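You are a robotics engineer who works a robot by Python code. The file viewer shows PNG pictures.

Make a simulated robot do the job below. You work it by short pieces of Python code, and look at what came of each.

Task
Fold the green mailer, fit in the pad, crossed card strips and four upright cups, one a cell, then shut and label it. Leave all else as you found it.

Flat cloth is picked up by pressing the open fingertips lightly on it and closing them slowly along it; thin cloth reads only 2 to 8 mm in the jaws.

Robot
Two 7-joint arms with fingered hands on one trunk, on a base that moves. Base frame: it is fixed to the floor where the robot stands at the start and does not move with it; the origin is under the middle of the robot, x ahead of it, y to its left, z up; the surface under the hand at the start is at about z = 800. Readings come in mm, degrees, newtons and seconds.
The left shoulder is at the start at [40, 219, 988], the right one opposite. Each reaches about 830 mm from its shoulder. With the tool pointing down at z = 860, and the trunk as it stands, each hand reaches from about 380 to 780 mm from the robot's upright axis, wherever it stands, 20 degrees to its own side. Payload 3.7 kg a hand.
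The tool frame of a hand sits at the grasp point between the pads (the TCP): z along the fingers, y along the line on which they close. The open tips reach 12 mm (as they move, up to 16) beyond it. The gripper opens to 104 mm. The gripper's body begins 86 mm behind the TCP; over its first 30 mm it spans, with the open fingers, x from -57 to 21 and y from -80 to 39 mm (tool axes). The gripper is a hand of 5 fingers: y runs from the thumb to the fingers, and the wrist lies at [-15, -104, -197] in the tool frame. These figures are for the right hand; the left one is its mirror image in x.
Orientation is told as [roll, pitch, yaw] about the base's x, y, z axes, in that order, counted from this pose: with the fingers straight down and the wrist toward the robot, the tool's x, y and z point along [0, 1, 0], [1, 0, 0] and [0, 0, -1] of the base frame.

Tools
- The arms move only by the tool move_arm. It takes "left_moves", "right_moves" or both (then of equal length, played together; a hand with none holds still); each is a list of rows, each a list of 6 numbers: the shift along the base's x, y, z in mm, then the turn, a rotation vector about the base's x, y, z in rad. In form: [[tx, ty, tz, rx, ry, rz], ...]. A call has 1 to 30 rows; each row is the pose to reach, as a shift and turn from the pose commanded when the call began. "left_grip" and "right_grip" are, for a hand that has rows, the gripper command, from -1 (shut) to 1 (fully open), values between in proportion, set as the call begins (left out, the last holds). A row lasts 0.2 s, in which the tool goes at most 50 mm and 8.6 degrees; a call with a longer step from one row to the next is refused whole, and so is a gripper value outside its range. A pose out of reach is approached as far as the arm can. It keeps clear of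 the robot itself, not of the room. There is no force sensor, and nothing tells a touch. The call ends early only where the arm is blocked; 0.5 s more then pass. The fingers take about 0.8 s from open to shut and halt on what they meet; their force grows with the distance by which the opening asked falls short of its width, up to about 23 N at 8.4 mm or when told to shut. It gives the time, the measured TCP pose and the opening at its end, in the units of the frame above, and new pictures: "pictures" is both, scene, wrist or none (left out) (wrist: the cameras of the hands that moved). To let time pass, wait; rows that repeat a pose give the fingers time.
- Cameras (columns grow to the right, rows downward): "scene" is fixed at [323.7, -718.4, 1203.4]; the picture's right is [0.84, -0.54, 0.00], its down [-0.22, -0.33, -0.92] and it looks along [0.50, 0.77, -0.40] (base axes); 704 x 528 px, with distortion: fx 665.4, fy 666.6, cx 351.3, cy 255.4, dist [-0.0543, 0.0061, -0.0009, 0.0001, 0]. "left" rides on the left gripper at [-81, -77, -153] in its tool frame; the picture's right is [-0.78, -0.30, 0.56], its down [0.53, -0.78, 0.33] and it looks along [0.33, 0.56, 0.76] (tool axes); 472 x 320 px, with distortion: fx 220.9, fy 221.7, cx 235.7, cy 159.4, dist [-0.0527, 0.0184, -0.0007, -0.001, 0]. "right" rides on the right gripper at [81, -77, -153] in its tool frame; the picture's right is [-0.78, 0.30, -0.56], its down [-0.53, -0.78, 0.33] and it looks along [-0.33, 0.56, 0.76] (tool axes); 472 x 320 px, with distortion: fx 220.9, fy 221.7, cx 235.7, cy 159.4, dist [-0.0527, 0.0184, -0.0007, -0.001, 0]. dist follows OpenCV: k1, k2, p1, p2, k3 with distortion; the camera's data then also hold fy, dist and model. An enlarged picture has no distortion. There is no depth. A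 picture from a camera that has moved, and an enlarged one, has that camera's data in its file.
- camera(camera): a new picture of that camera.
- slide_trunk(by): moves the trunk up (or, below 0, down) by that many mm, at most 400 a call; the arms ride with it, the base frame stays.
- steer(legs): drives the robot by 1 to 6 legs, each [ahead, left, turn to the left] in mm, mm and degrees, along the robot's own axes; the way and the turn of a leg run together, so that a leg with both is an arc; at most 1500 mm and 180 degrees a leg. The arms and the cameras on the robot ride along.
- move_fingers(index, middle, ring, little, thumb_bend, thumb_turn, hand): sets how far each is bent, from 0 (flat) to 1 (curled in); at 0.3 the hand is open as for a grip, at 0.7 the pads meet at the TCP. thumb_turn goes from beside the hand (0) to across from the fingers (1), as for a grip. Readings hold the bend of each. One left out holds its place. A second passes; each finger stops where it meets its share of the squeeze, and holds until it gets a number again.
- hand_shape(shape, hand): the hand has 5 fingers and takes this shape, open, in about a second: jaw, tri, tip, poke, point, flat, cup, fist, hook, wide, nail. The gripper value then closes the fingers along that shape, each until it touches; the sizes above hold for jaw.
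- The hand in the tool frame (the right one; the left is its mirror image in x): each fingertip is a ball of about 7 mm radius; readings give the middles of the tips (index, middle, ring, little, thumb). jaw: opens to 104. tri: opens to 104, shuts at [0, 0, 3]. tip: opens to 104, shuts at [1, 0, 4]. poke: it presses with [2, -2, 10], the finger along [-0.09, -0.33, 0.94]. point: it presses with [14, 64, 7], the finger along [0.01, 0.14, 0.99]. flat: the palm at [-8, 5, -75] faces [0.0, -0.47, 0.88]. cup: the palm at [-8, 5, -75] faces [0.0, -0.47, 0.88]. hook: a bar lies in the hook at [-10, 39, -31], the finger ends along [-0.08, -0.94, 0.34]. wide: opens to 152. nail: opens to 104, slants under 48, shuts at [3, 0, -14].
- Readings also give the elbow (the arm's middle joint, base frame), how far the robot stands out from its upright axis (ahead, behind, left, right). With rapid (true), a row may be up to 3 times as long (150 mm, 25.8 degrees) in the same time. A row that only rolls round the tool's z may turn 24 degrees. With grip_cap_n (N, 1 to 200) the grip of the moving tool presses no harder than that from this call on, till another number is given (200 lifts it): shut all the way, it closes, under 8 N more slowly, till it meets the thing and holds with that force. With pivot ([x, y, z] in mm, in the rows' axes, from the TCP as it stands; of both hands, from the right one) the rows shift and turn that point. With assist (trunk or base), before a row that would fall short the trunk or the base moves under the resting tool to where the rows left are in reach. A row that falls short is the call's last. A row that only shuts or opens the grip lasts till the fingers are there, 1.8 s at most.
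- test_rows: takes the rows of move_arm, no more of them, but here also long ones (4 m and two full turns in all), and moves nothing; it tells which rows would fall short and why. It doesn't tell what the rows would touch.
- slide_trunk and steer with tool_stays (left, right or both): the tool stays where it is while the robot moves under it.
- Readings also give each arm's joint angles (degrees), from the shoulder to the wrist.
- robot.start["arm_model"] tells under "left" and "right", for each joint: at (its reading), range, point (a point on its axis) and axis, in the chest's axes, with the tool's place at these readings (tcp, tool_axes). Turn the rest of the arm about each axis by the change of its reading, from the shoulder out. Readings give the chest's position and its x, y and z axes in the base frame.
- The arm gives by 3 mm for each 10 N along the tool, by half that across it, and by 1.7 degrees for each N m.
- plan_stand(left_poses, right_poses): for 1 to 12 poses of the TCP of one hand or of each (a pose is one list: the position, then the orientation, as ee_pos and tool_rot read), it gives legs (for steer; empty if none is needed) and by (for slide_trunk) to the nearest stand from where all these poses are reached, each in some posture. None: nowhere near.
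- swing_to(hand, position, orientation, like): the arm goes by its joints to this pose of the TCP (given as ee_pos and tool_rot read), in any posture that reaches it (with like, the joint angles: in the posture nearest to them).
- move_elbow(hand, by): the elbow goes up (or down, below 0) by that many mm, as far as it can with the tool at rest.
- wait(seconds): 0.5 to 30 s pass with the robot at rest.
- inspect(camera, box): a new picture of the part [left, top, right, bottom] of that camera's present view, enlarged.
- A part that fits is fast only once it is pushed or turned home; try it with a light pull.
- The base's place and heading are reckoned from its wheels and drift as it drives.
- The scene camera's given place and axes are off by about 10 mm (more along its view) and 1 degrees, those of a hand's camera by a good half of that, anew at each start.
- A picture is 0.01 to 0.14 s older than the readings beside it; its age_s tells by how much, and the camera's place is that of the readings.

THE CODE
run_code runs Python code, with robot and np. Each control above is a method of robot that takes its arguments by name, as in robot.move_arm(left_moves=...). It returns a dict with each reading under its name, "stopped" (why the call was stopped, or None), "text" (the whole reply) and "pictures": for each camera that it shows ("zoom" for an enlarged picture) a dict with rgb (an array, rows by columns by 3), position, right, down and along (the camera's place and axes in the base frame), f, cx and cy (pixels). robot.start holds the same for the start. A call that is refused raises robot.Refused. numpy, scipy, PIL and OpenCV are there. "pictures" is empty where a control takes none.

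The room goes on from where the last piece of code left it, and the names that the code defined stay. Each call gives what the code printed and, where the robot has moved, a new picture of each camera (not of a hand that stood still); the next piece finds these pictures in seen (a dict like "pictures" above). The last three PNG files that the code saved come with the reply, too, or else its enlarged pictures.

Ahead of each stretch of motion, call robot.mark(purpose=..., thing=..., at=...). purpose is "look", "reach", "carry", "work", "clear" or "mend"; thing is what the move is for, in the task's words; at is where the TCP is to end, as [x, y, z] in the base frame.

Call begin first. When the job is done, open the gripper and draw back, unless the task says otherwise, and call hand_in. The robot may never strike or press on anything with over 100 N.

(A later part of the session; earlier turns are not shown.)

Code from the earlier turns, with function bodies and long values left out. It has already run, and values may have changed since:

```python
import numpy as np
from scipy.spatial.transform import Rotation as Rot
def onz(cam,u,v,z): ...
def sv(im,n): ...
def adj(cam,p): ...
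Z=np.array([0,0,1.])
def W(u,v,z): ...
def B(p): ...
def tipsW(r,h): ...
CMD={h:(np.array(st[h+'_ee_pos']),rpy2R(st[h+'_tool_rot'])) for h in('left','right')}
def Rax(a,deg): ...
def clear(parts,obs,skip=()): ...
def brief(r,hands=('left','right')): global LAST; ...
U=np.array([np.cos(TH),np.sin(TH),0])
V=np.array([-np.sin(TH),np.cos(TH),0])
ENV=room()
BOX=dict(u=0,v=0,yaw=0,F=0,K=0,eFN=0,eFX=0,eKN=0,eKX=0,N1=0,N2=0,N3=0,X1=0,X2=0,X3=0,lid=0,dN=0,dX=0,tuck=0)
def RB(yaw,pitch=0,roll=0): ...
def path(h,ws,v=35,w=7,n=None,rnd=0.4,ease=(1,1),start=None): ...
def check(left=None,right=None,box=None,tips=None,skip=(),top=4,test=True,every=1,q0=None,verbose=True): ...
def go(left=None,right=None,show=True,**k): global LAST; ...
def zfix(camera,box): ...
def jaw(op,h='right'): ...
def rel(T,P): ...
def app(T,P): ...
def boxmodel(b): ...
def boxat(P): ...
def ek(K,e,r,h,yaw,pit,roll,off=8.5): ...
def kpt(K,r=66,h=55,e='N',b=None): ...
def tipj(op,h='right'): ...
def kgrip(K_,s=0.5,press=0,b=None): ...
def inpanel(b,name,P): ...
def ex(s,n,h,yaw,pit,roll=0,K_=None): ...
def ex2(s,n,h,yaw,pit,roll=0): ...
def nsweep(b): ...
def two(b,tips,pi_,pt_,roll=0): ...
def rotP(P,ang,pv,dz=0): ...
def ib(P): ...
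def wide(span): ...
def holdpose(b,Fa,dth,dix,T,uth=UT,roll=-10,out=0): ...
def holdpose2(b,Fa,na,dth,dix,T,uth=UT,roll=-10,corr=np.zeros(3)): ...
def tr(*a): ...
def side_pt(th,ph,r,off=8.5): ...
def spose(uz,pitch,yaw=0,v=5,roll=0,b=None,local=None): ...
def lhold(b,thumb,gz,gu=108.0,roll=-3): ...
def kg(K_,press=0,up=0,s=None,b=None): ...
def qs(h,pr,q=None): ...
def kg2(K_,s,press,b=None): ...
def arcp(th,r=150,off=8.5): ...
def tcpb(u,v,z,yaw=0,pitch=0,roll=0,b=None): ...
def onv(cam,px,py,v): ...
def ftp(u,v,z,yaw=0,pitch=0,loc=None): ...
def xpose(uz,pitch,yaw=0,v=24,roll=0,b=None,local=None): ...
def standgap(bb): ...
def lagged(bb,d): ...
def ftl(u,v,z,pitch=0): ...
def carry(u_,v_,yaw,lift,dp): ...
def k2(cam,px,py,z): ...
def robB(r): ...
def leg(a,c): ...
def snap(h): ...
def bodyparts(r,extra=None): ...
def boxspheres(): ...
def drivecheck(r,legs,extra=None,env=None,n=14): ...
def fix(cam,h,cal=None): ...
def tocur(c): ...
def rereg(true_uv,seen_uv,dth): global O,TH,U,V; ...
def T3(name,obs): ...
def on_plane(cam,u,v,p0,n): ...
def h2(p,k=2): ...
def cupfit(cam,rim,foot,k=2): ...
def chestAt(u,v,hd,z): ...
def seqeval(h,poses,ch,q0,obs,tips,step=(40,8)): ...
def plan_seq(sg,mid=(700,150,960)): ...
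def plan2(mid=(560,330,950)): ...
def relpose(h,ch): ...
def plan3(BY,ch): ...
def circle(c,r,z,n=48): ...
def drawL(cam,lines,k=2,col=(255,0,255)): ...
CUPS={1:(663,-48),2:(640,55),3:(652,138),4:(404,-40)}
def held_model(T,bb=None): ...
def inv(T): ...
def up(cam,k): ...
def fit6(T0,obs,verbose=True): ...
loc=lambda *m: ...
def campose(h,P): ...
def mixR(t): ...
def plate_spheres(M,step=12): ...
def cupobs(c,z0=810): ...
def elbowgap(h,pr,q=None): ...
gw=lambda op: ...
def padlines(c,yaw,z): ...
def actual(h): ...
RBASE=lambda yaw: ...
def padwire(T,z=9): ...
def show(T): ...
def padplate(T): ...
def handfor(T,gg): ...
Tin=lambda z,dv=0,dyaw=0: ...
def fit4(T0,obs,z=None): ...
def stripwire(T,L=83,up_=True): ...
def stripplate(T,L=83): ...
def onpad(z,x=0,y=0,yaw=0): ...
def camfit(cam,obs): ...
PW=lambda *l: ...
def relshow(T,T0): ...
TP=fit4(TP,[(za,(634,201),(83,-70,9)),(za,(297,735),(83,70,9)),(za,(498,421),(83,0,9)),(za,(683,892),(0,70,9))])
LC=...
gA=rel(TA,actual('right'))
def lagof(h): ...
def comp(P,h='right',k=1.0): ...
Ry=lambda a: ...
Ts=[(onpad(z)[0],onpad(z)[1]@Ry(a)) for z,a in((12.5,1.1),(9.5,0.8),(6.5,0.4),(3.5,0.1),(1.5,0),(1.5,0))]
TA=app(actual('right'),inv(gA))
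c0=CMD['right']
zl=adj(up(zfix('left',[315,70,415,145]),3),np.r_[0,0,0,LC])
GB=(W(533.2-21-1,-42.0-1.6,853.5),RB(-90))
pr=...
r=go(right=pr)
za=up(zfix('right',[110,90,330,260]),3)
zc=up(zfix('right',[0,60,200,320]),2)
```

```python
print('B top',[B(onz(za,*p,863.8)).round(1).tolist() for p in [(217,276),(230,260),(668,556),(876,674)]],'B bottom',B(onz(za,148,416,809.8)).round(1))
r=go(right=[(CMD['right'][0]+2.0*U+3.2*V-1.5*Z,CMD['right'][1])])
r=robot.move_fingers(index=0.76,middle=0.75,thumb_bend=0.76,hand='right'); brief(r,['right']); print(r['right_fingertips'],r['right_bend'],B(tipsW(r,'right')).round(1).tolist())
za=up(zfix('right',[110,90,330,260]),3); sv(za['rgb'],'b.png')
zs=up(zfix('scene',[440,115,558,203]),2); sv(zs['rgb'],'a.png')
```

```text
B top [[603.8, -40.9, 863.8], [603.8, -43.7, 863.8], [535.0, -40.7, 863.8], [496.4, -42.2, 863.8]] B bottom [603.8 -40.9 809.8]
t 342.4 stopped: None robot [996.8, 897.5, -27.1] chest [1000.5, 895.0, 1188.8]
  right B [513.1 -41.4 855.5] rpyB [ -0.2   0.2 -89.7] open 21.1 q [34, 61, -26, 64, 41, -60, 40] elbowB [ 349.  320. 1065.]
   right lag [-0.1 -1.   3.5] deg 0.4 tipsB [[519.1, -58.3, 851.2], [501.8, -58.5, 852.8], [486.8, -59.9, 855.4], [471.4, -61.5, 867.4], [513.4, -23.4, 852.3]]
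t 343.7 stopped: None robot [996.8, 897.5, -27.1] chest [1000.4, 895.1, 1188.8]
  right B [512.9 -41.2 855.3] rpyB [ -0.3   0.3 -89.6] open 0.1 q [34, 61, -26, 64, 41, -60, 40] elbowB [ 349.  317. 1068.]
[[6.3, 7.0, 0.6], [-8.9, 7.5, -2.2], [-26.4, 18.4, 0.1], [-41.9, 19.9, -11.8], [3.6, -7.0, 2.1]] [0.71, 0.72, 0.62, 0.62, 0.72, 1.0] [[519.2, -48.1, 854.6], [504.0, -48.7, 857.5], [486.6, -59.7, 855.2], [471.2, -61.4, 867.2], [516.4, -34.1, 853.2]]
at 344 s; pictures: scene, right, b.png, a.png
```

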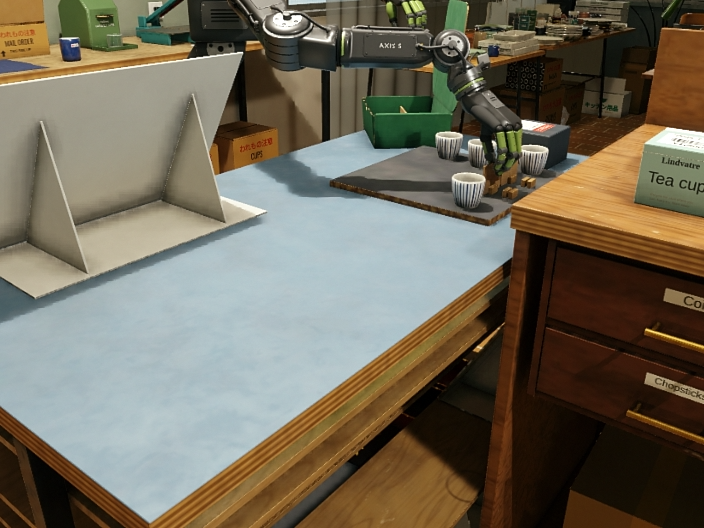

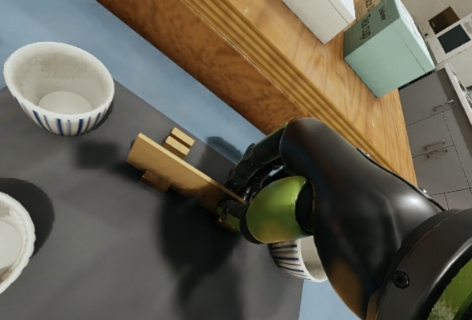

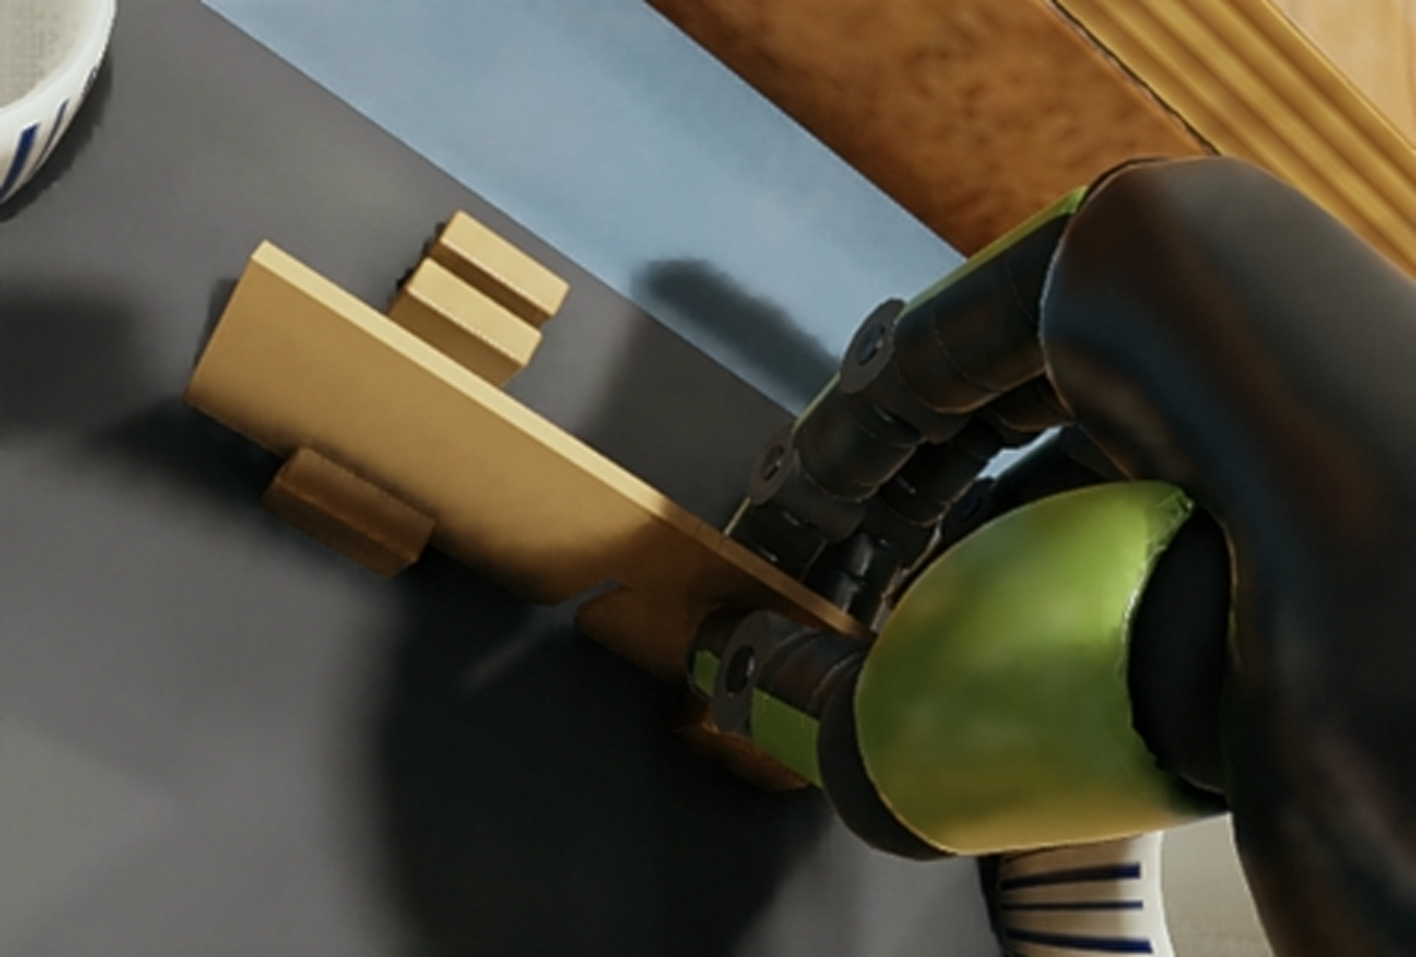

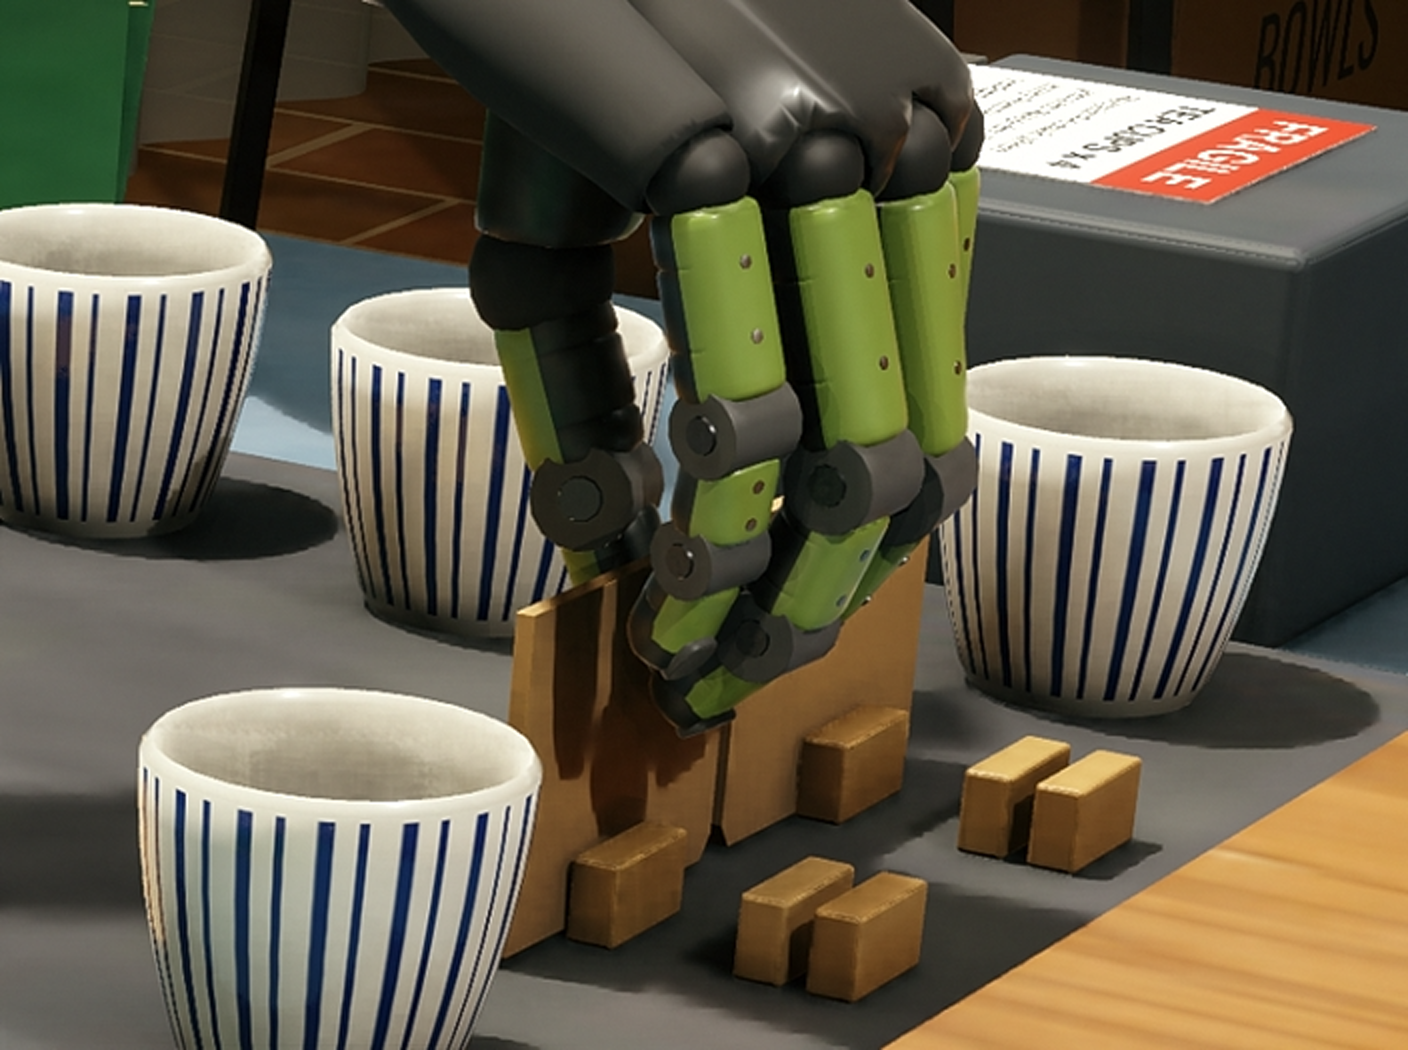

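```python
TB=(W(533.3,-42.0,811.0),RBASE(0)@Ry(0.8))
gB=rel(TB,actual('right')); print(gB[0].round(1))
ENV.pop('stripB')
way=[(TB[0]+22*Z,TB[1]),(TB[0]+55*Z,TB[1]),(W(545,20,888),RBASE(20)),(W(610,190,900),RBASE(70)),(onpad(100,-50,12)[0],RBASE(122)),onpad(90,-4,2,94),onpad(68,0,0,94)]
pr=path('right',[handfor(T,gB) for T in way],v=42,w=8)
pr=[(CMD['right'][0]+7*Z,CMD['right'][1])]+pr
ob={k:v for k,v in ENV.items() if k[:3] in('cup','lbo','lab','str')}; ob.update(boxmodel(BOX))
print([clear(plate_spheres(stripplate(app(P,inv(gB)),70)),ob)[0][::2] for P in pr])
wl,q=check(right=pr,box=BOX,top=5); print(elbowgap('right',pr))
```

```text
[-21.1   0.8  44. ]
[(28.3, 'cup1'), (28.8, 'cup1'), (30.1, 'cup1'), (37.1, 'cup2'), (23.8, 'cup2'), (26.3, 'cup2'), (35.1, 'cup3'), (31.5, 'cup3'), (34.8, 'cup3'), (42.1, 'cup3'), (45.2, 'cup3'), (43.1, 'cup3'), (34.3, 'N1'), (21.6, 'N2'), (18.4, 'N2'), (18.5, 'N2'), (18.6, 'N2'), (21.2, 'N2'), (26.1, 'F'), (21.8, 'lid'), (17.0, 'lid'), (9.5, 'stripA')]
22 rows; closest: [(13.7, 'r:wrist', 'tuck', 21), (13.9, 'r:fore', 'tuck', 21), (18.0, 'r:wrist', 'lid', 21), (20.2, 'r:palm', 'lid', 21), (22.0, 'r:little', 'lid', 21)]
  arm: [(13.7, 'r:wrist', 'tuck', 21), (13.9, 'r:fore', 'tuck', 21), (18.0, 'r:wrist', 'lid', 21)]
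   right q [47, 40, -39, 91, 89, -89, -56] elbow [ 467.  310. 1030.]
   ['every row is in reach']
[(113, 1066), (112, 1071), (104, 1085), (87, 1098), (77, 1112), (75, 1128), (80, 1145), (88, 1162), (98, 1177), (104, 1186), (101, 1182), (90, 1165), (77, 1139), (73, 1113), (82, 1091), (98, 1075), (120, 1062), (146, 1052), (174, 1045), (204, 1040), (226, 1035), (227, 1030)]
at 344 s; pictures: scene
```

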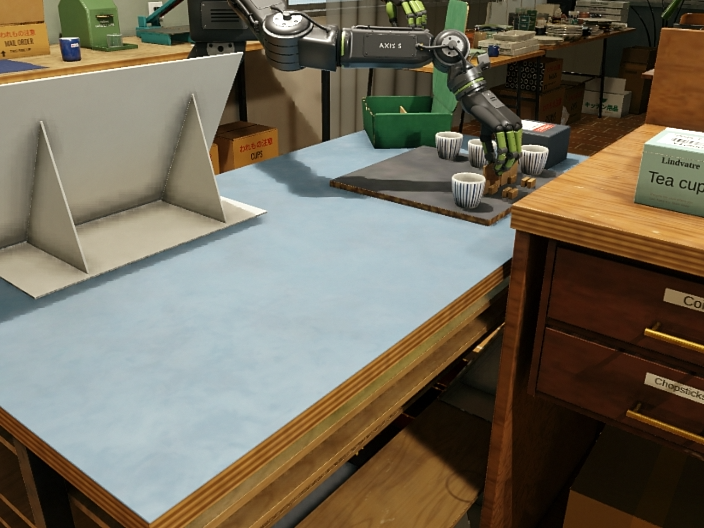

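```python
def about(P,pt,axis,deg): R=Rax(axis,deg); return pt+R@(P[0]-pt),R@P[1]
piv=W(515,-41.4,853.5); dl,_=lagof('right')
c0=CMD['right']
pr=[about((c0[0]-k*Z,c0[1]),piv-dl,V,a) for a,k in((3,0.3),(7,0.8),(10.5,1.2),(10.5,1.2))]
robot.mark(purpose='carry',thing='card strip',at=[float(x) for x in handfor(onpad(3,0,0,90),gB)[0]])
r=go(right=pr); print(r['right_fingertips'])
za=up(zfix('right',[110,90,330,260]),3); sv(za['rgb'],'b.png')
zs=up(zfix('scene',[440,115,558,203]),2); sv(drawL(zs,stripwire((W(531.5,-41.6,809.8),RBASE(0)),70,False),k=1),'a.png')
```

```text
t 344.5 stopped: None robot [996.8, 897.5, -27.1] chest [1000.7, 895.3, 1189.8]
  right B [515.1 -39.4 854.2] rpyB [-10.2   0.1 -89.7] open 0.1 q [40, 58, -31, 63, 32, -66, 40] elbowB [ 371.  313. 1064.]
   right lag [1.8 1.  3. ] deg 0.4 tipsB [[521.2, -46.3, 852.5], [506.8, -46.9, 857.9], [489.2, -57.9, 858.7], [476.1, -59.5, 873.2], [518.3, -32.3, 851.5]]
[[6.3, 7.0, 0.6], [-8.9, 7.5, -2.2], [-26.4, 18.4, 0.1], [-41.9, 19.9, -11.8], [3.6, -7.0, 2.1]]
at 345 s; pictures: scene, right, b.png, a.png
```

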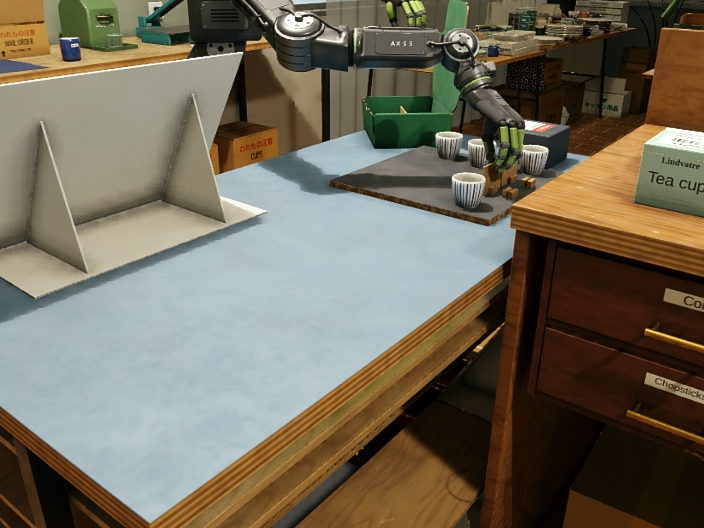

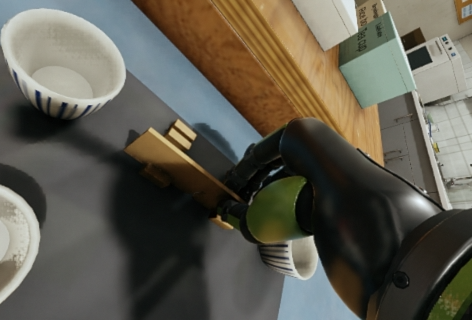

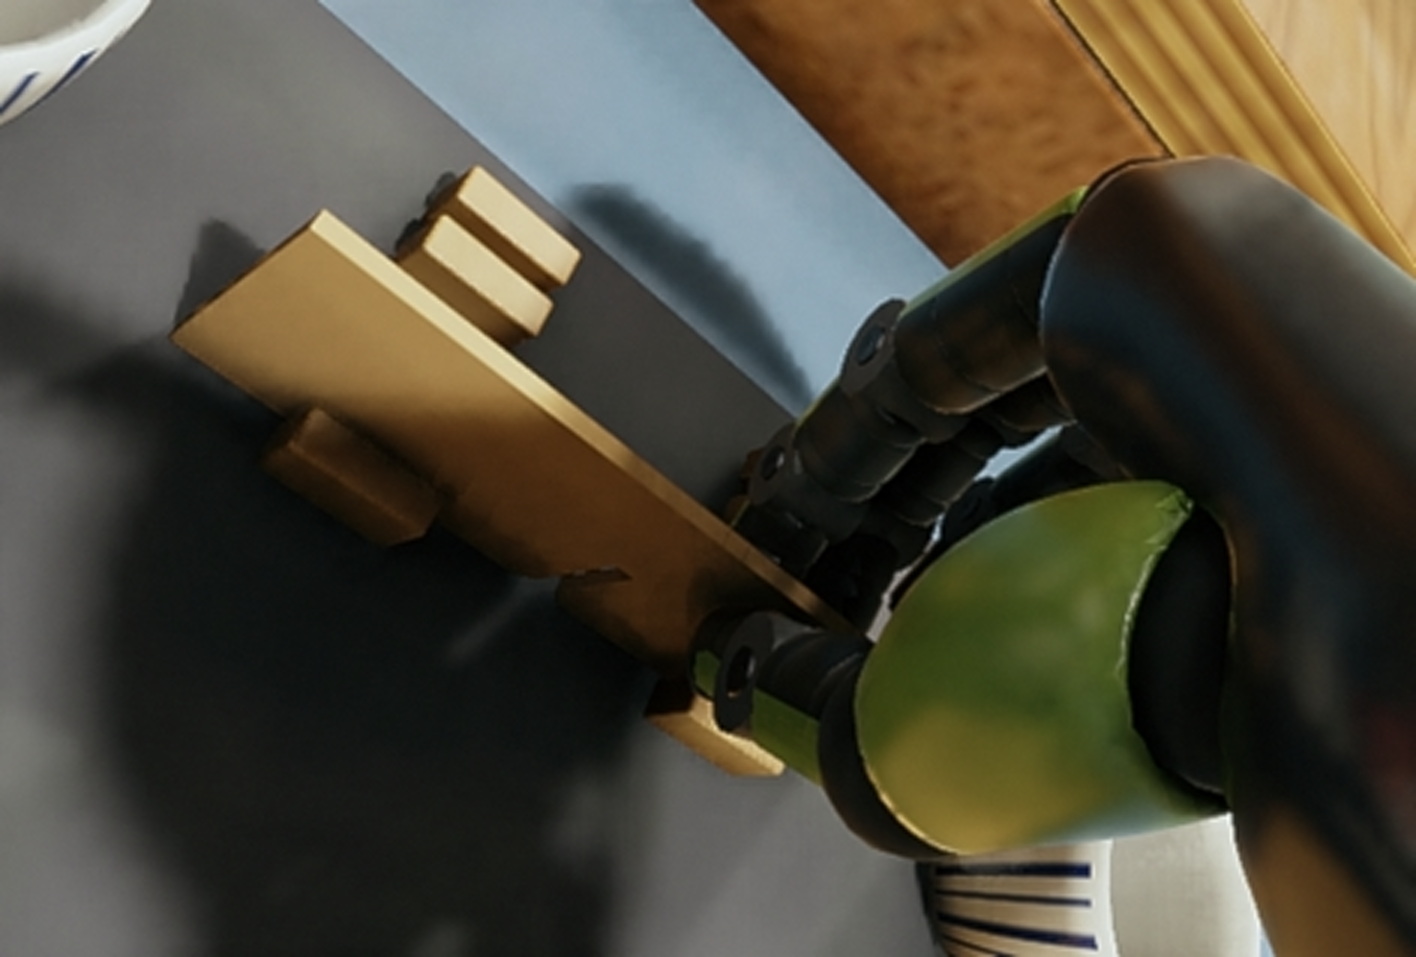

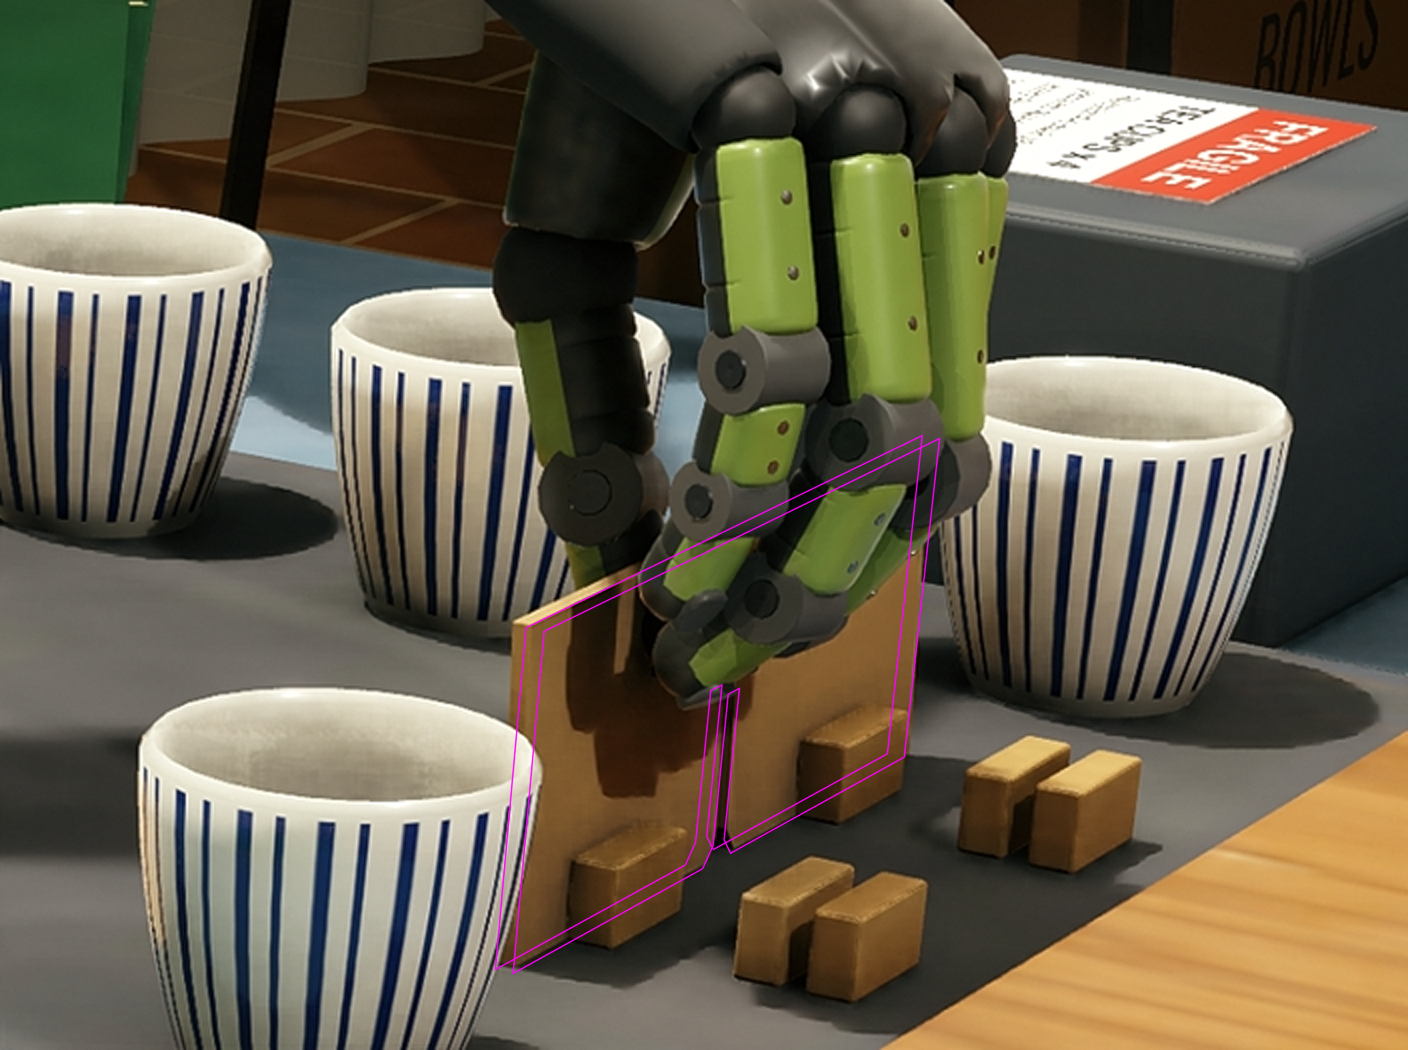

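```python
c1=onz(za,172,336,809.8); print(B(c1).round(1),B(onz(za,310,228,863.8)).round(1))
TB=(W(B(c1)[0]-70,-41.6,809.8),RBASE(0))
gB=rel(TB,actual('right')); print(gB[0].round(1))
way=[(TB[0]+22*Z,TB[1]),(TB[0]+55*Z,TB[1]),(W(540,20,888),RBASE(20)),(W(600,190,900),RBASE(70)),(onpad(100,-50,12)[0],RBASE(122)),onpad(90,-4,2,94),onpad(68,0,0,95)]
pr=path('right',[handfor(T,gB) for T in way],v=42,w=8)
pr=[(CMD['right'][0]+7*Z,CMD['right'][1])]+pr
print([clear(plate_spheres(stripplate(app(P,inv(gB)),70)),ob)[0][::2] for P in pr])
wl,q=check(right=pr,box=BOX,top=5); print(elbowgap('right',pr))
```

```text
[603.8 -41.  809.8] [604.  -37.9 863.8]
[-18.7   2.2  44.4]
[(27.1, 'cup4'), (28.5, 'cup4'), (30.3, 'cup1'), (37.8, 'cup2'), (24.7, 'cup2'), (26.8, 'cup2'), (37.3, 'cup3'), (32.0, 'cup3'), (36.7, 'cup3'), (46.0, 'cup3'), (49.9, 'cup3'), (47.0, 'cup3'), (38.8, 'N1'), (24.2, 'N2'), (18.5, 'N2'), (18.7, 'N2'), (18.5, 'N2'), (21.2, 'N2'), (26.0, 'F'), (21.7, 'lid'), (17.0, 'lid'), (9.5, 'stripA')]
22 rows; closest: [(28.2, 'r:little_tip', 'lid', 21), (29.4, 'r:little', 'lid', 21), (38.2, 'r:thumb_tip', 'tray', 0), (38.4, 'r:palm', 'lid', 21), (39.6, 'r:index_tip', 'tray', 0)]
  arm: [(45.5, 'r:wrist', 'lid', 21), (45.5, 'r:wrist', 'tuck', 21), (50.9, 'r:wrist', 'dN', 21)]
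   right q [43, 46, -38, 101, 87, -79, -59] elbow [ 432.  313. 1031.]
   ['every row is in reach']
[(135, 1064), (133, 1069), (122, 1082), (98, 1094), (83, 1109), (78, 1126), (82, 1147), (93, 1170), (108, 1191), (121, 1206), (125, 1212), (121, 1207), (108, 1190), (88, 1162), (76, 1128), (79, 1101), (94, 1080), (116, 1065), (142, 1053), (170, 1044), (190, 1036), (192, 1031)]
at 345 s; pictures: scene
```

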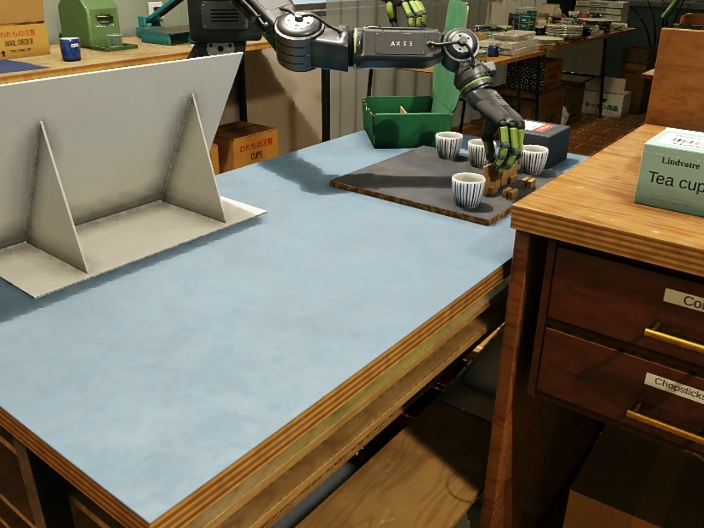

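```python
r=go(right=pr); print(r['right_fingertips'])
TB=app(actual('right'),inv(gB)); relshow(TB,TP)
za=up(zfix('right',[60,80,330,320]),3); zl=adj(up(zfix('left',[300,50,420,145]),3),np.r_[0,0,0,LC])
sv(za['rgb'],'a.png'); sv(zl['rgb'],'b.png')
sv(drawL(za,stripwire(TB,70,False)+stripwire(onpad(3))+padwire(TP),k=1),'c.png')
```

```text
t 349.5 stopped: None robot [996.8, 897.5, -27.1] chest [999.9, 896.0, 1193.5]
  right B [793.  318.4 915.3] rpyB [-10.3   0.2  48.6] open 0.1 q [43, 46, -39, 102, 87, -79, -59] elbowB [ 430.  311. 1036.]
   right lag [0.6 1.3 1.6] deg 0.2 tipsB [[793.0, 327.7, 913.6], [802.3, 317.6, 918.3], [824.6, 315.0, 919.9], [835.5, 307.5, 934.3], [786.0, 315.2, 912.6]]
[[6.3, 7.0, 0.6], [-7.9, 5.6, -1.6], [-26.4, 18.4, 0.1], [-41.9, 19.9, -11.8], [3.6, -7.0, 2.1]]
in pad axes [ 1.3  0.4 69.5] [ 0.1  0.1 94.9]
at 349 s; pictures: scene, right, a.png, b.png, c.png
```

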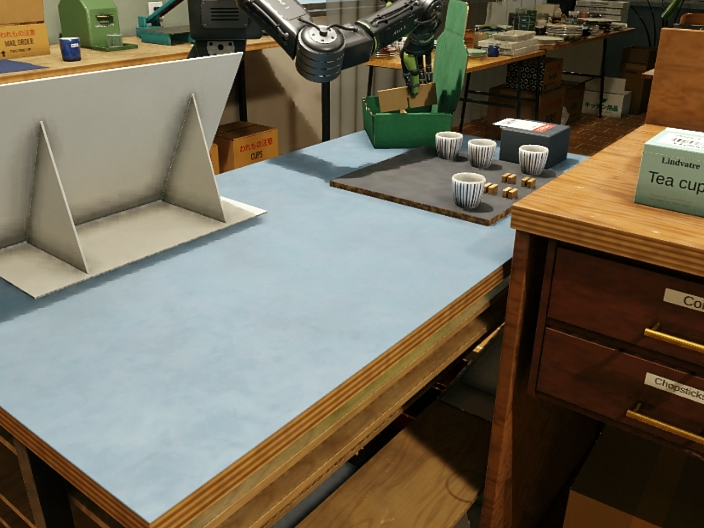

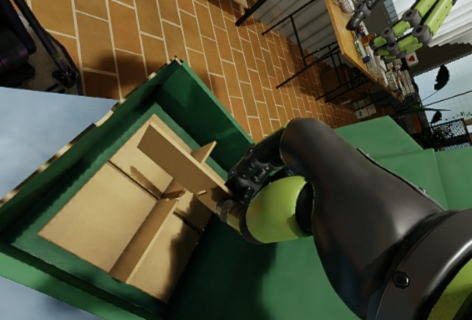

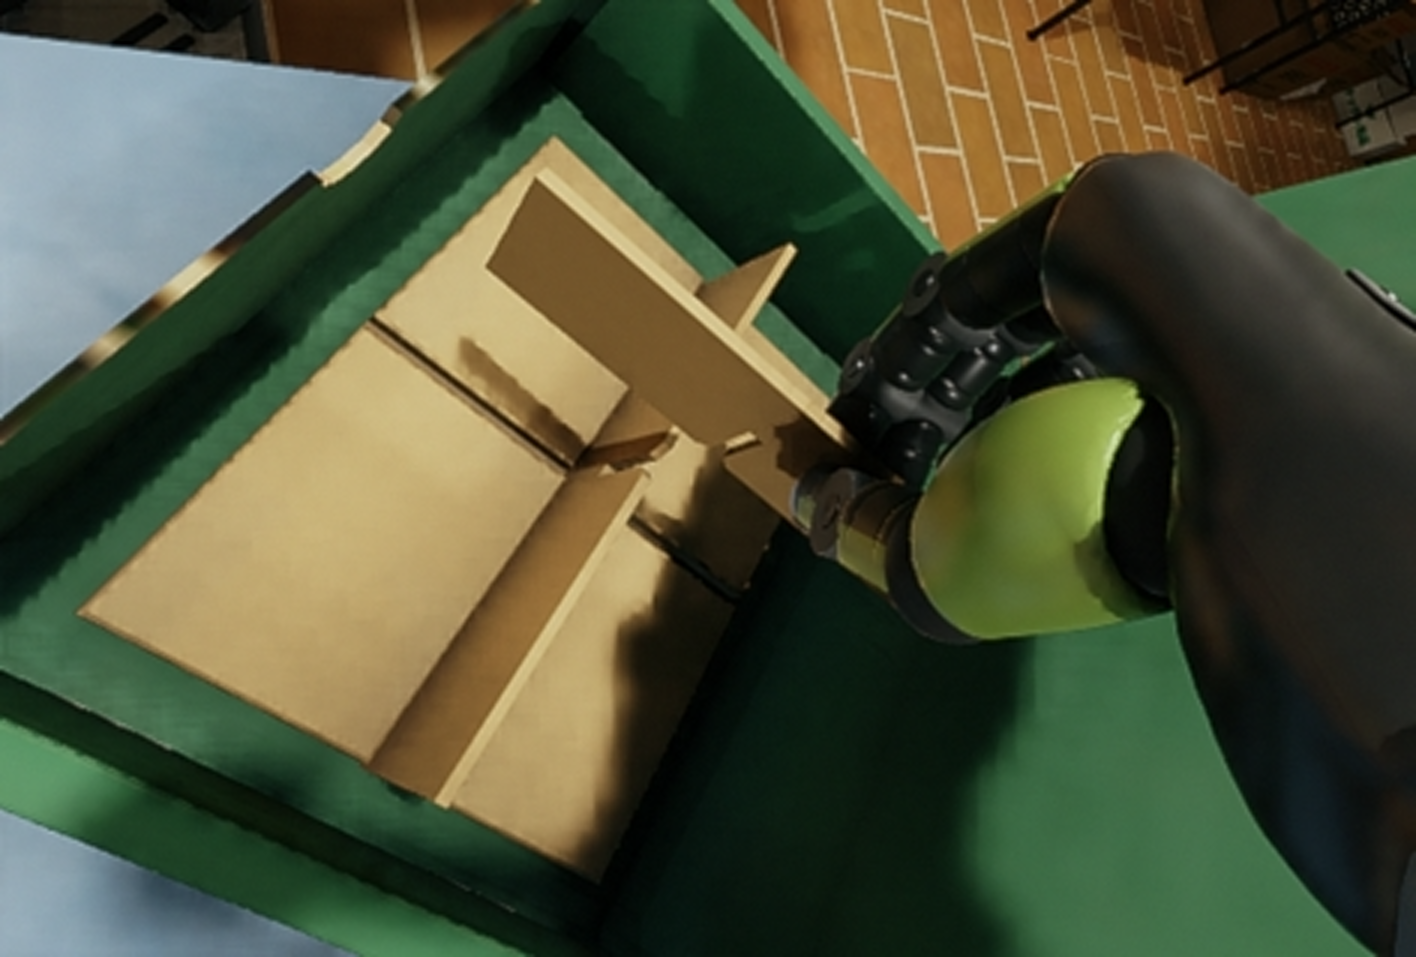

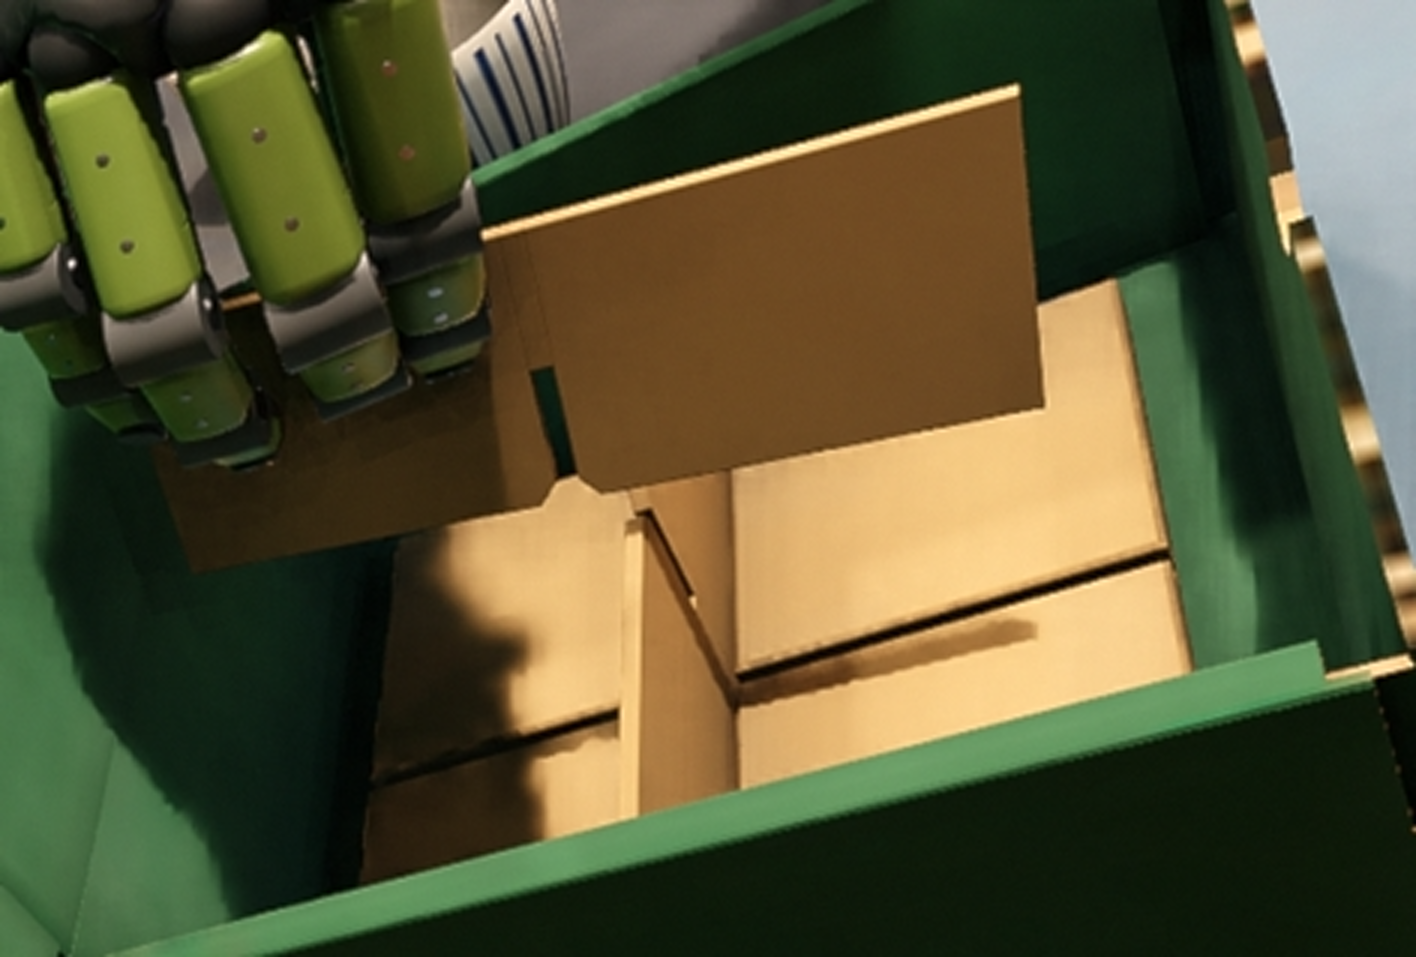

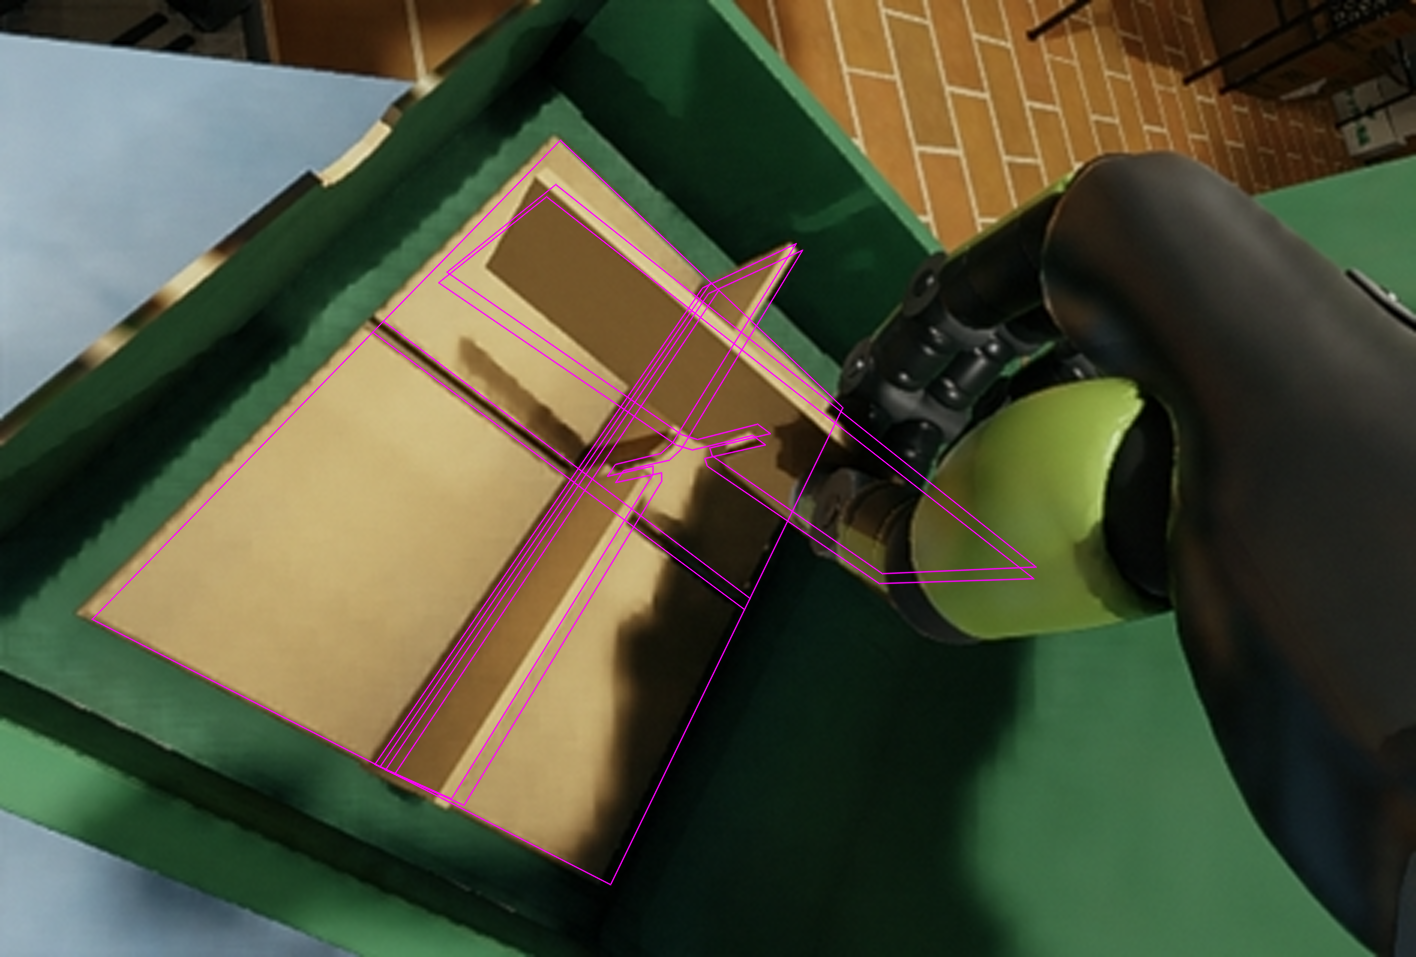

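```python
za2,_=camfit(za,[((555,137),PW(83,70,9)),((78,613),PW(-83,70,9)),((601,883),PW(-83,-70,9)),((372,322),PW(0,70,9))])
zl2,_=camfit(zl,[((1115,279),PW(-83,70,9)),((1168,555),PW(0,70,9)),((372,786),PW(0,-70,9))])
TB=fit6(TB,[(za2,(536,177),(70,1.5,54)),(za2,(545,168),(70,-1.5,54)),(za2,(486,266),(70,1.5,0)),(za2,(759,441),(-2,1.5,28)),(zl2,(1019,97),(70,-1.5,54)),(zl2,(1018,84),(70,1.5,54)),(zl2,(1044,406),(70,-1.5,0)),(zl2,(195,573),(-70,-1.5,0)),(zl2,(529,371),(-2,-1.5,28)),(zl2,(552,365),(2,-1.5,28)),(zl2,(541,505),(-5,-1.5,0)),(zl2,(603,494),(5,-1.5,0))])
relshow(TB,TP)
for uv,l in [((789,243),'X'),((797,249),'X'),((437,801),'N'),((449,808),'N')]: print(l,((onz(za2,*uv,PW(0,0,57)[2])-TP[0])@TP[1]).round(1))
gB=rel(TB,actual('right')); print(gB[0].round(1)); print(((tipsW(LAST,'right')-TB[0])@TB[1]).round(1))
sv(drawL(za2,stripwire(TB,70,False)+stripwire(onpad(3))+padwire(TP),k=1),'a.png'); sv(drawL(zl2,stripwire(TB,70,False)+stripwire(onpad(3))+padwire(TP),k=1),'b.png')
```

```text
camfit deg [-0.22 -0.48  0.22] res [0.2 0.4 0.3 0.3]
camfit deg [-0.21  0.05 -0.06] res [0.2 0.3 0.2]
res [0.5 0.8 0.7 1.6 0.6 0.6 0.6 0.2 0.5 0.7 0.5 0.2]
in pad axes [ 6.2 -6.8 68.3] [-6.7  9.2 86. ]
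X [82.2  2.  57. ]
X [82.9 -1.4 57. ]
N [-83.9   1.7  57. ]
N [-84.1  -1.3  57. ]
[-18.9  -0.4  43.4]
[[-11.6  -6.3  42.1]
 [-25.8  -7.4  44.5]
 [-42.1 -22.7  41.7]
 [-56.9 -27.8  53.4]
 [-16.5   7.2  41.9]]
at 349 s; pictures: a.png, b.png
```

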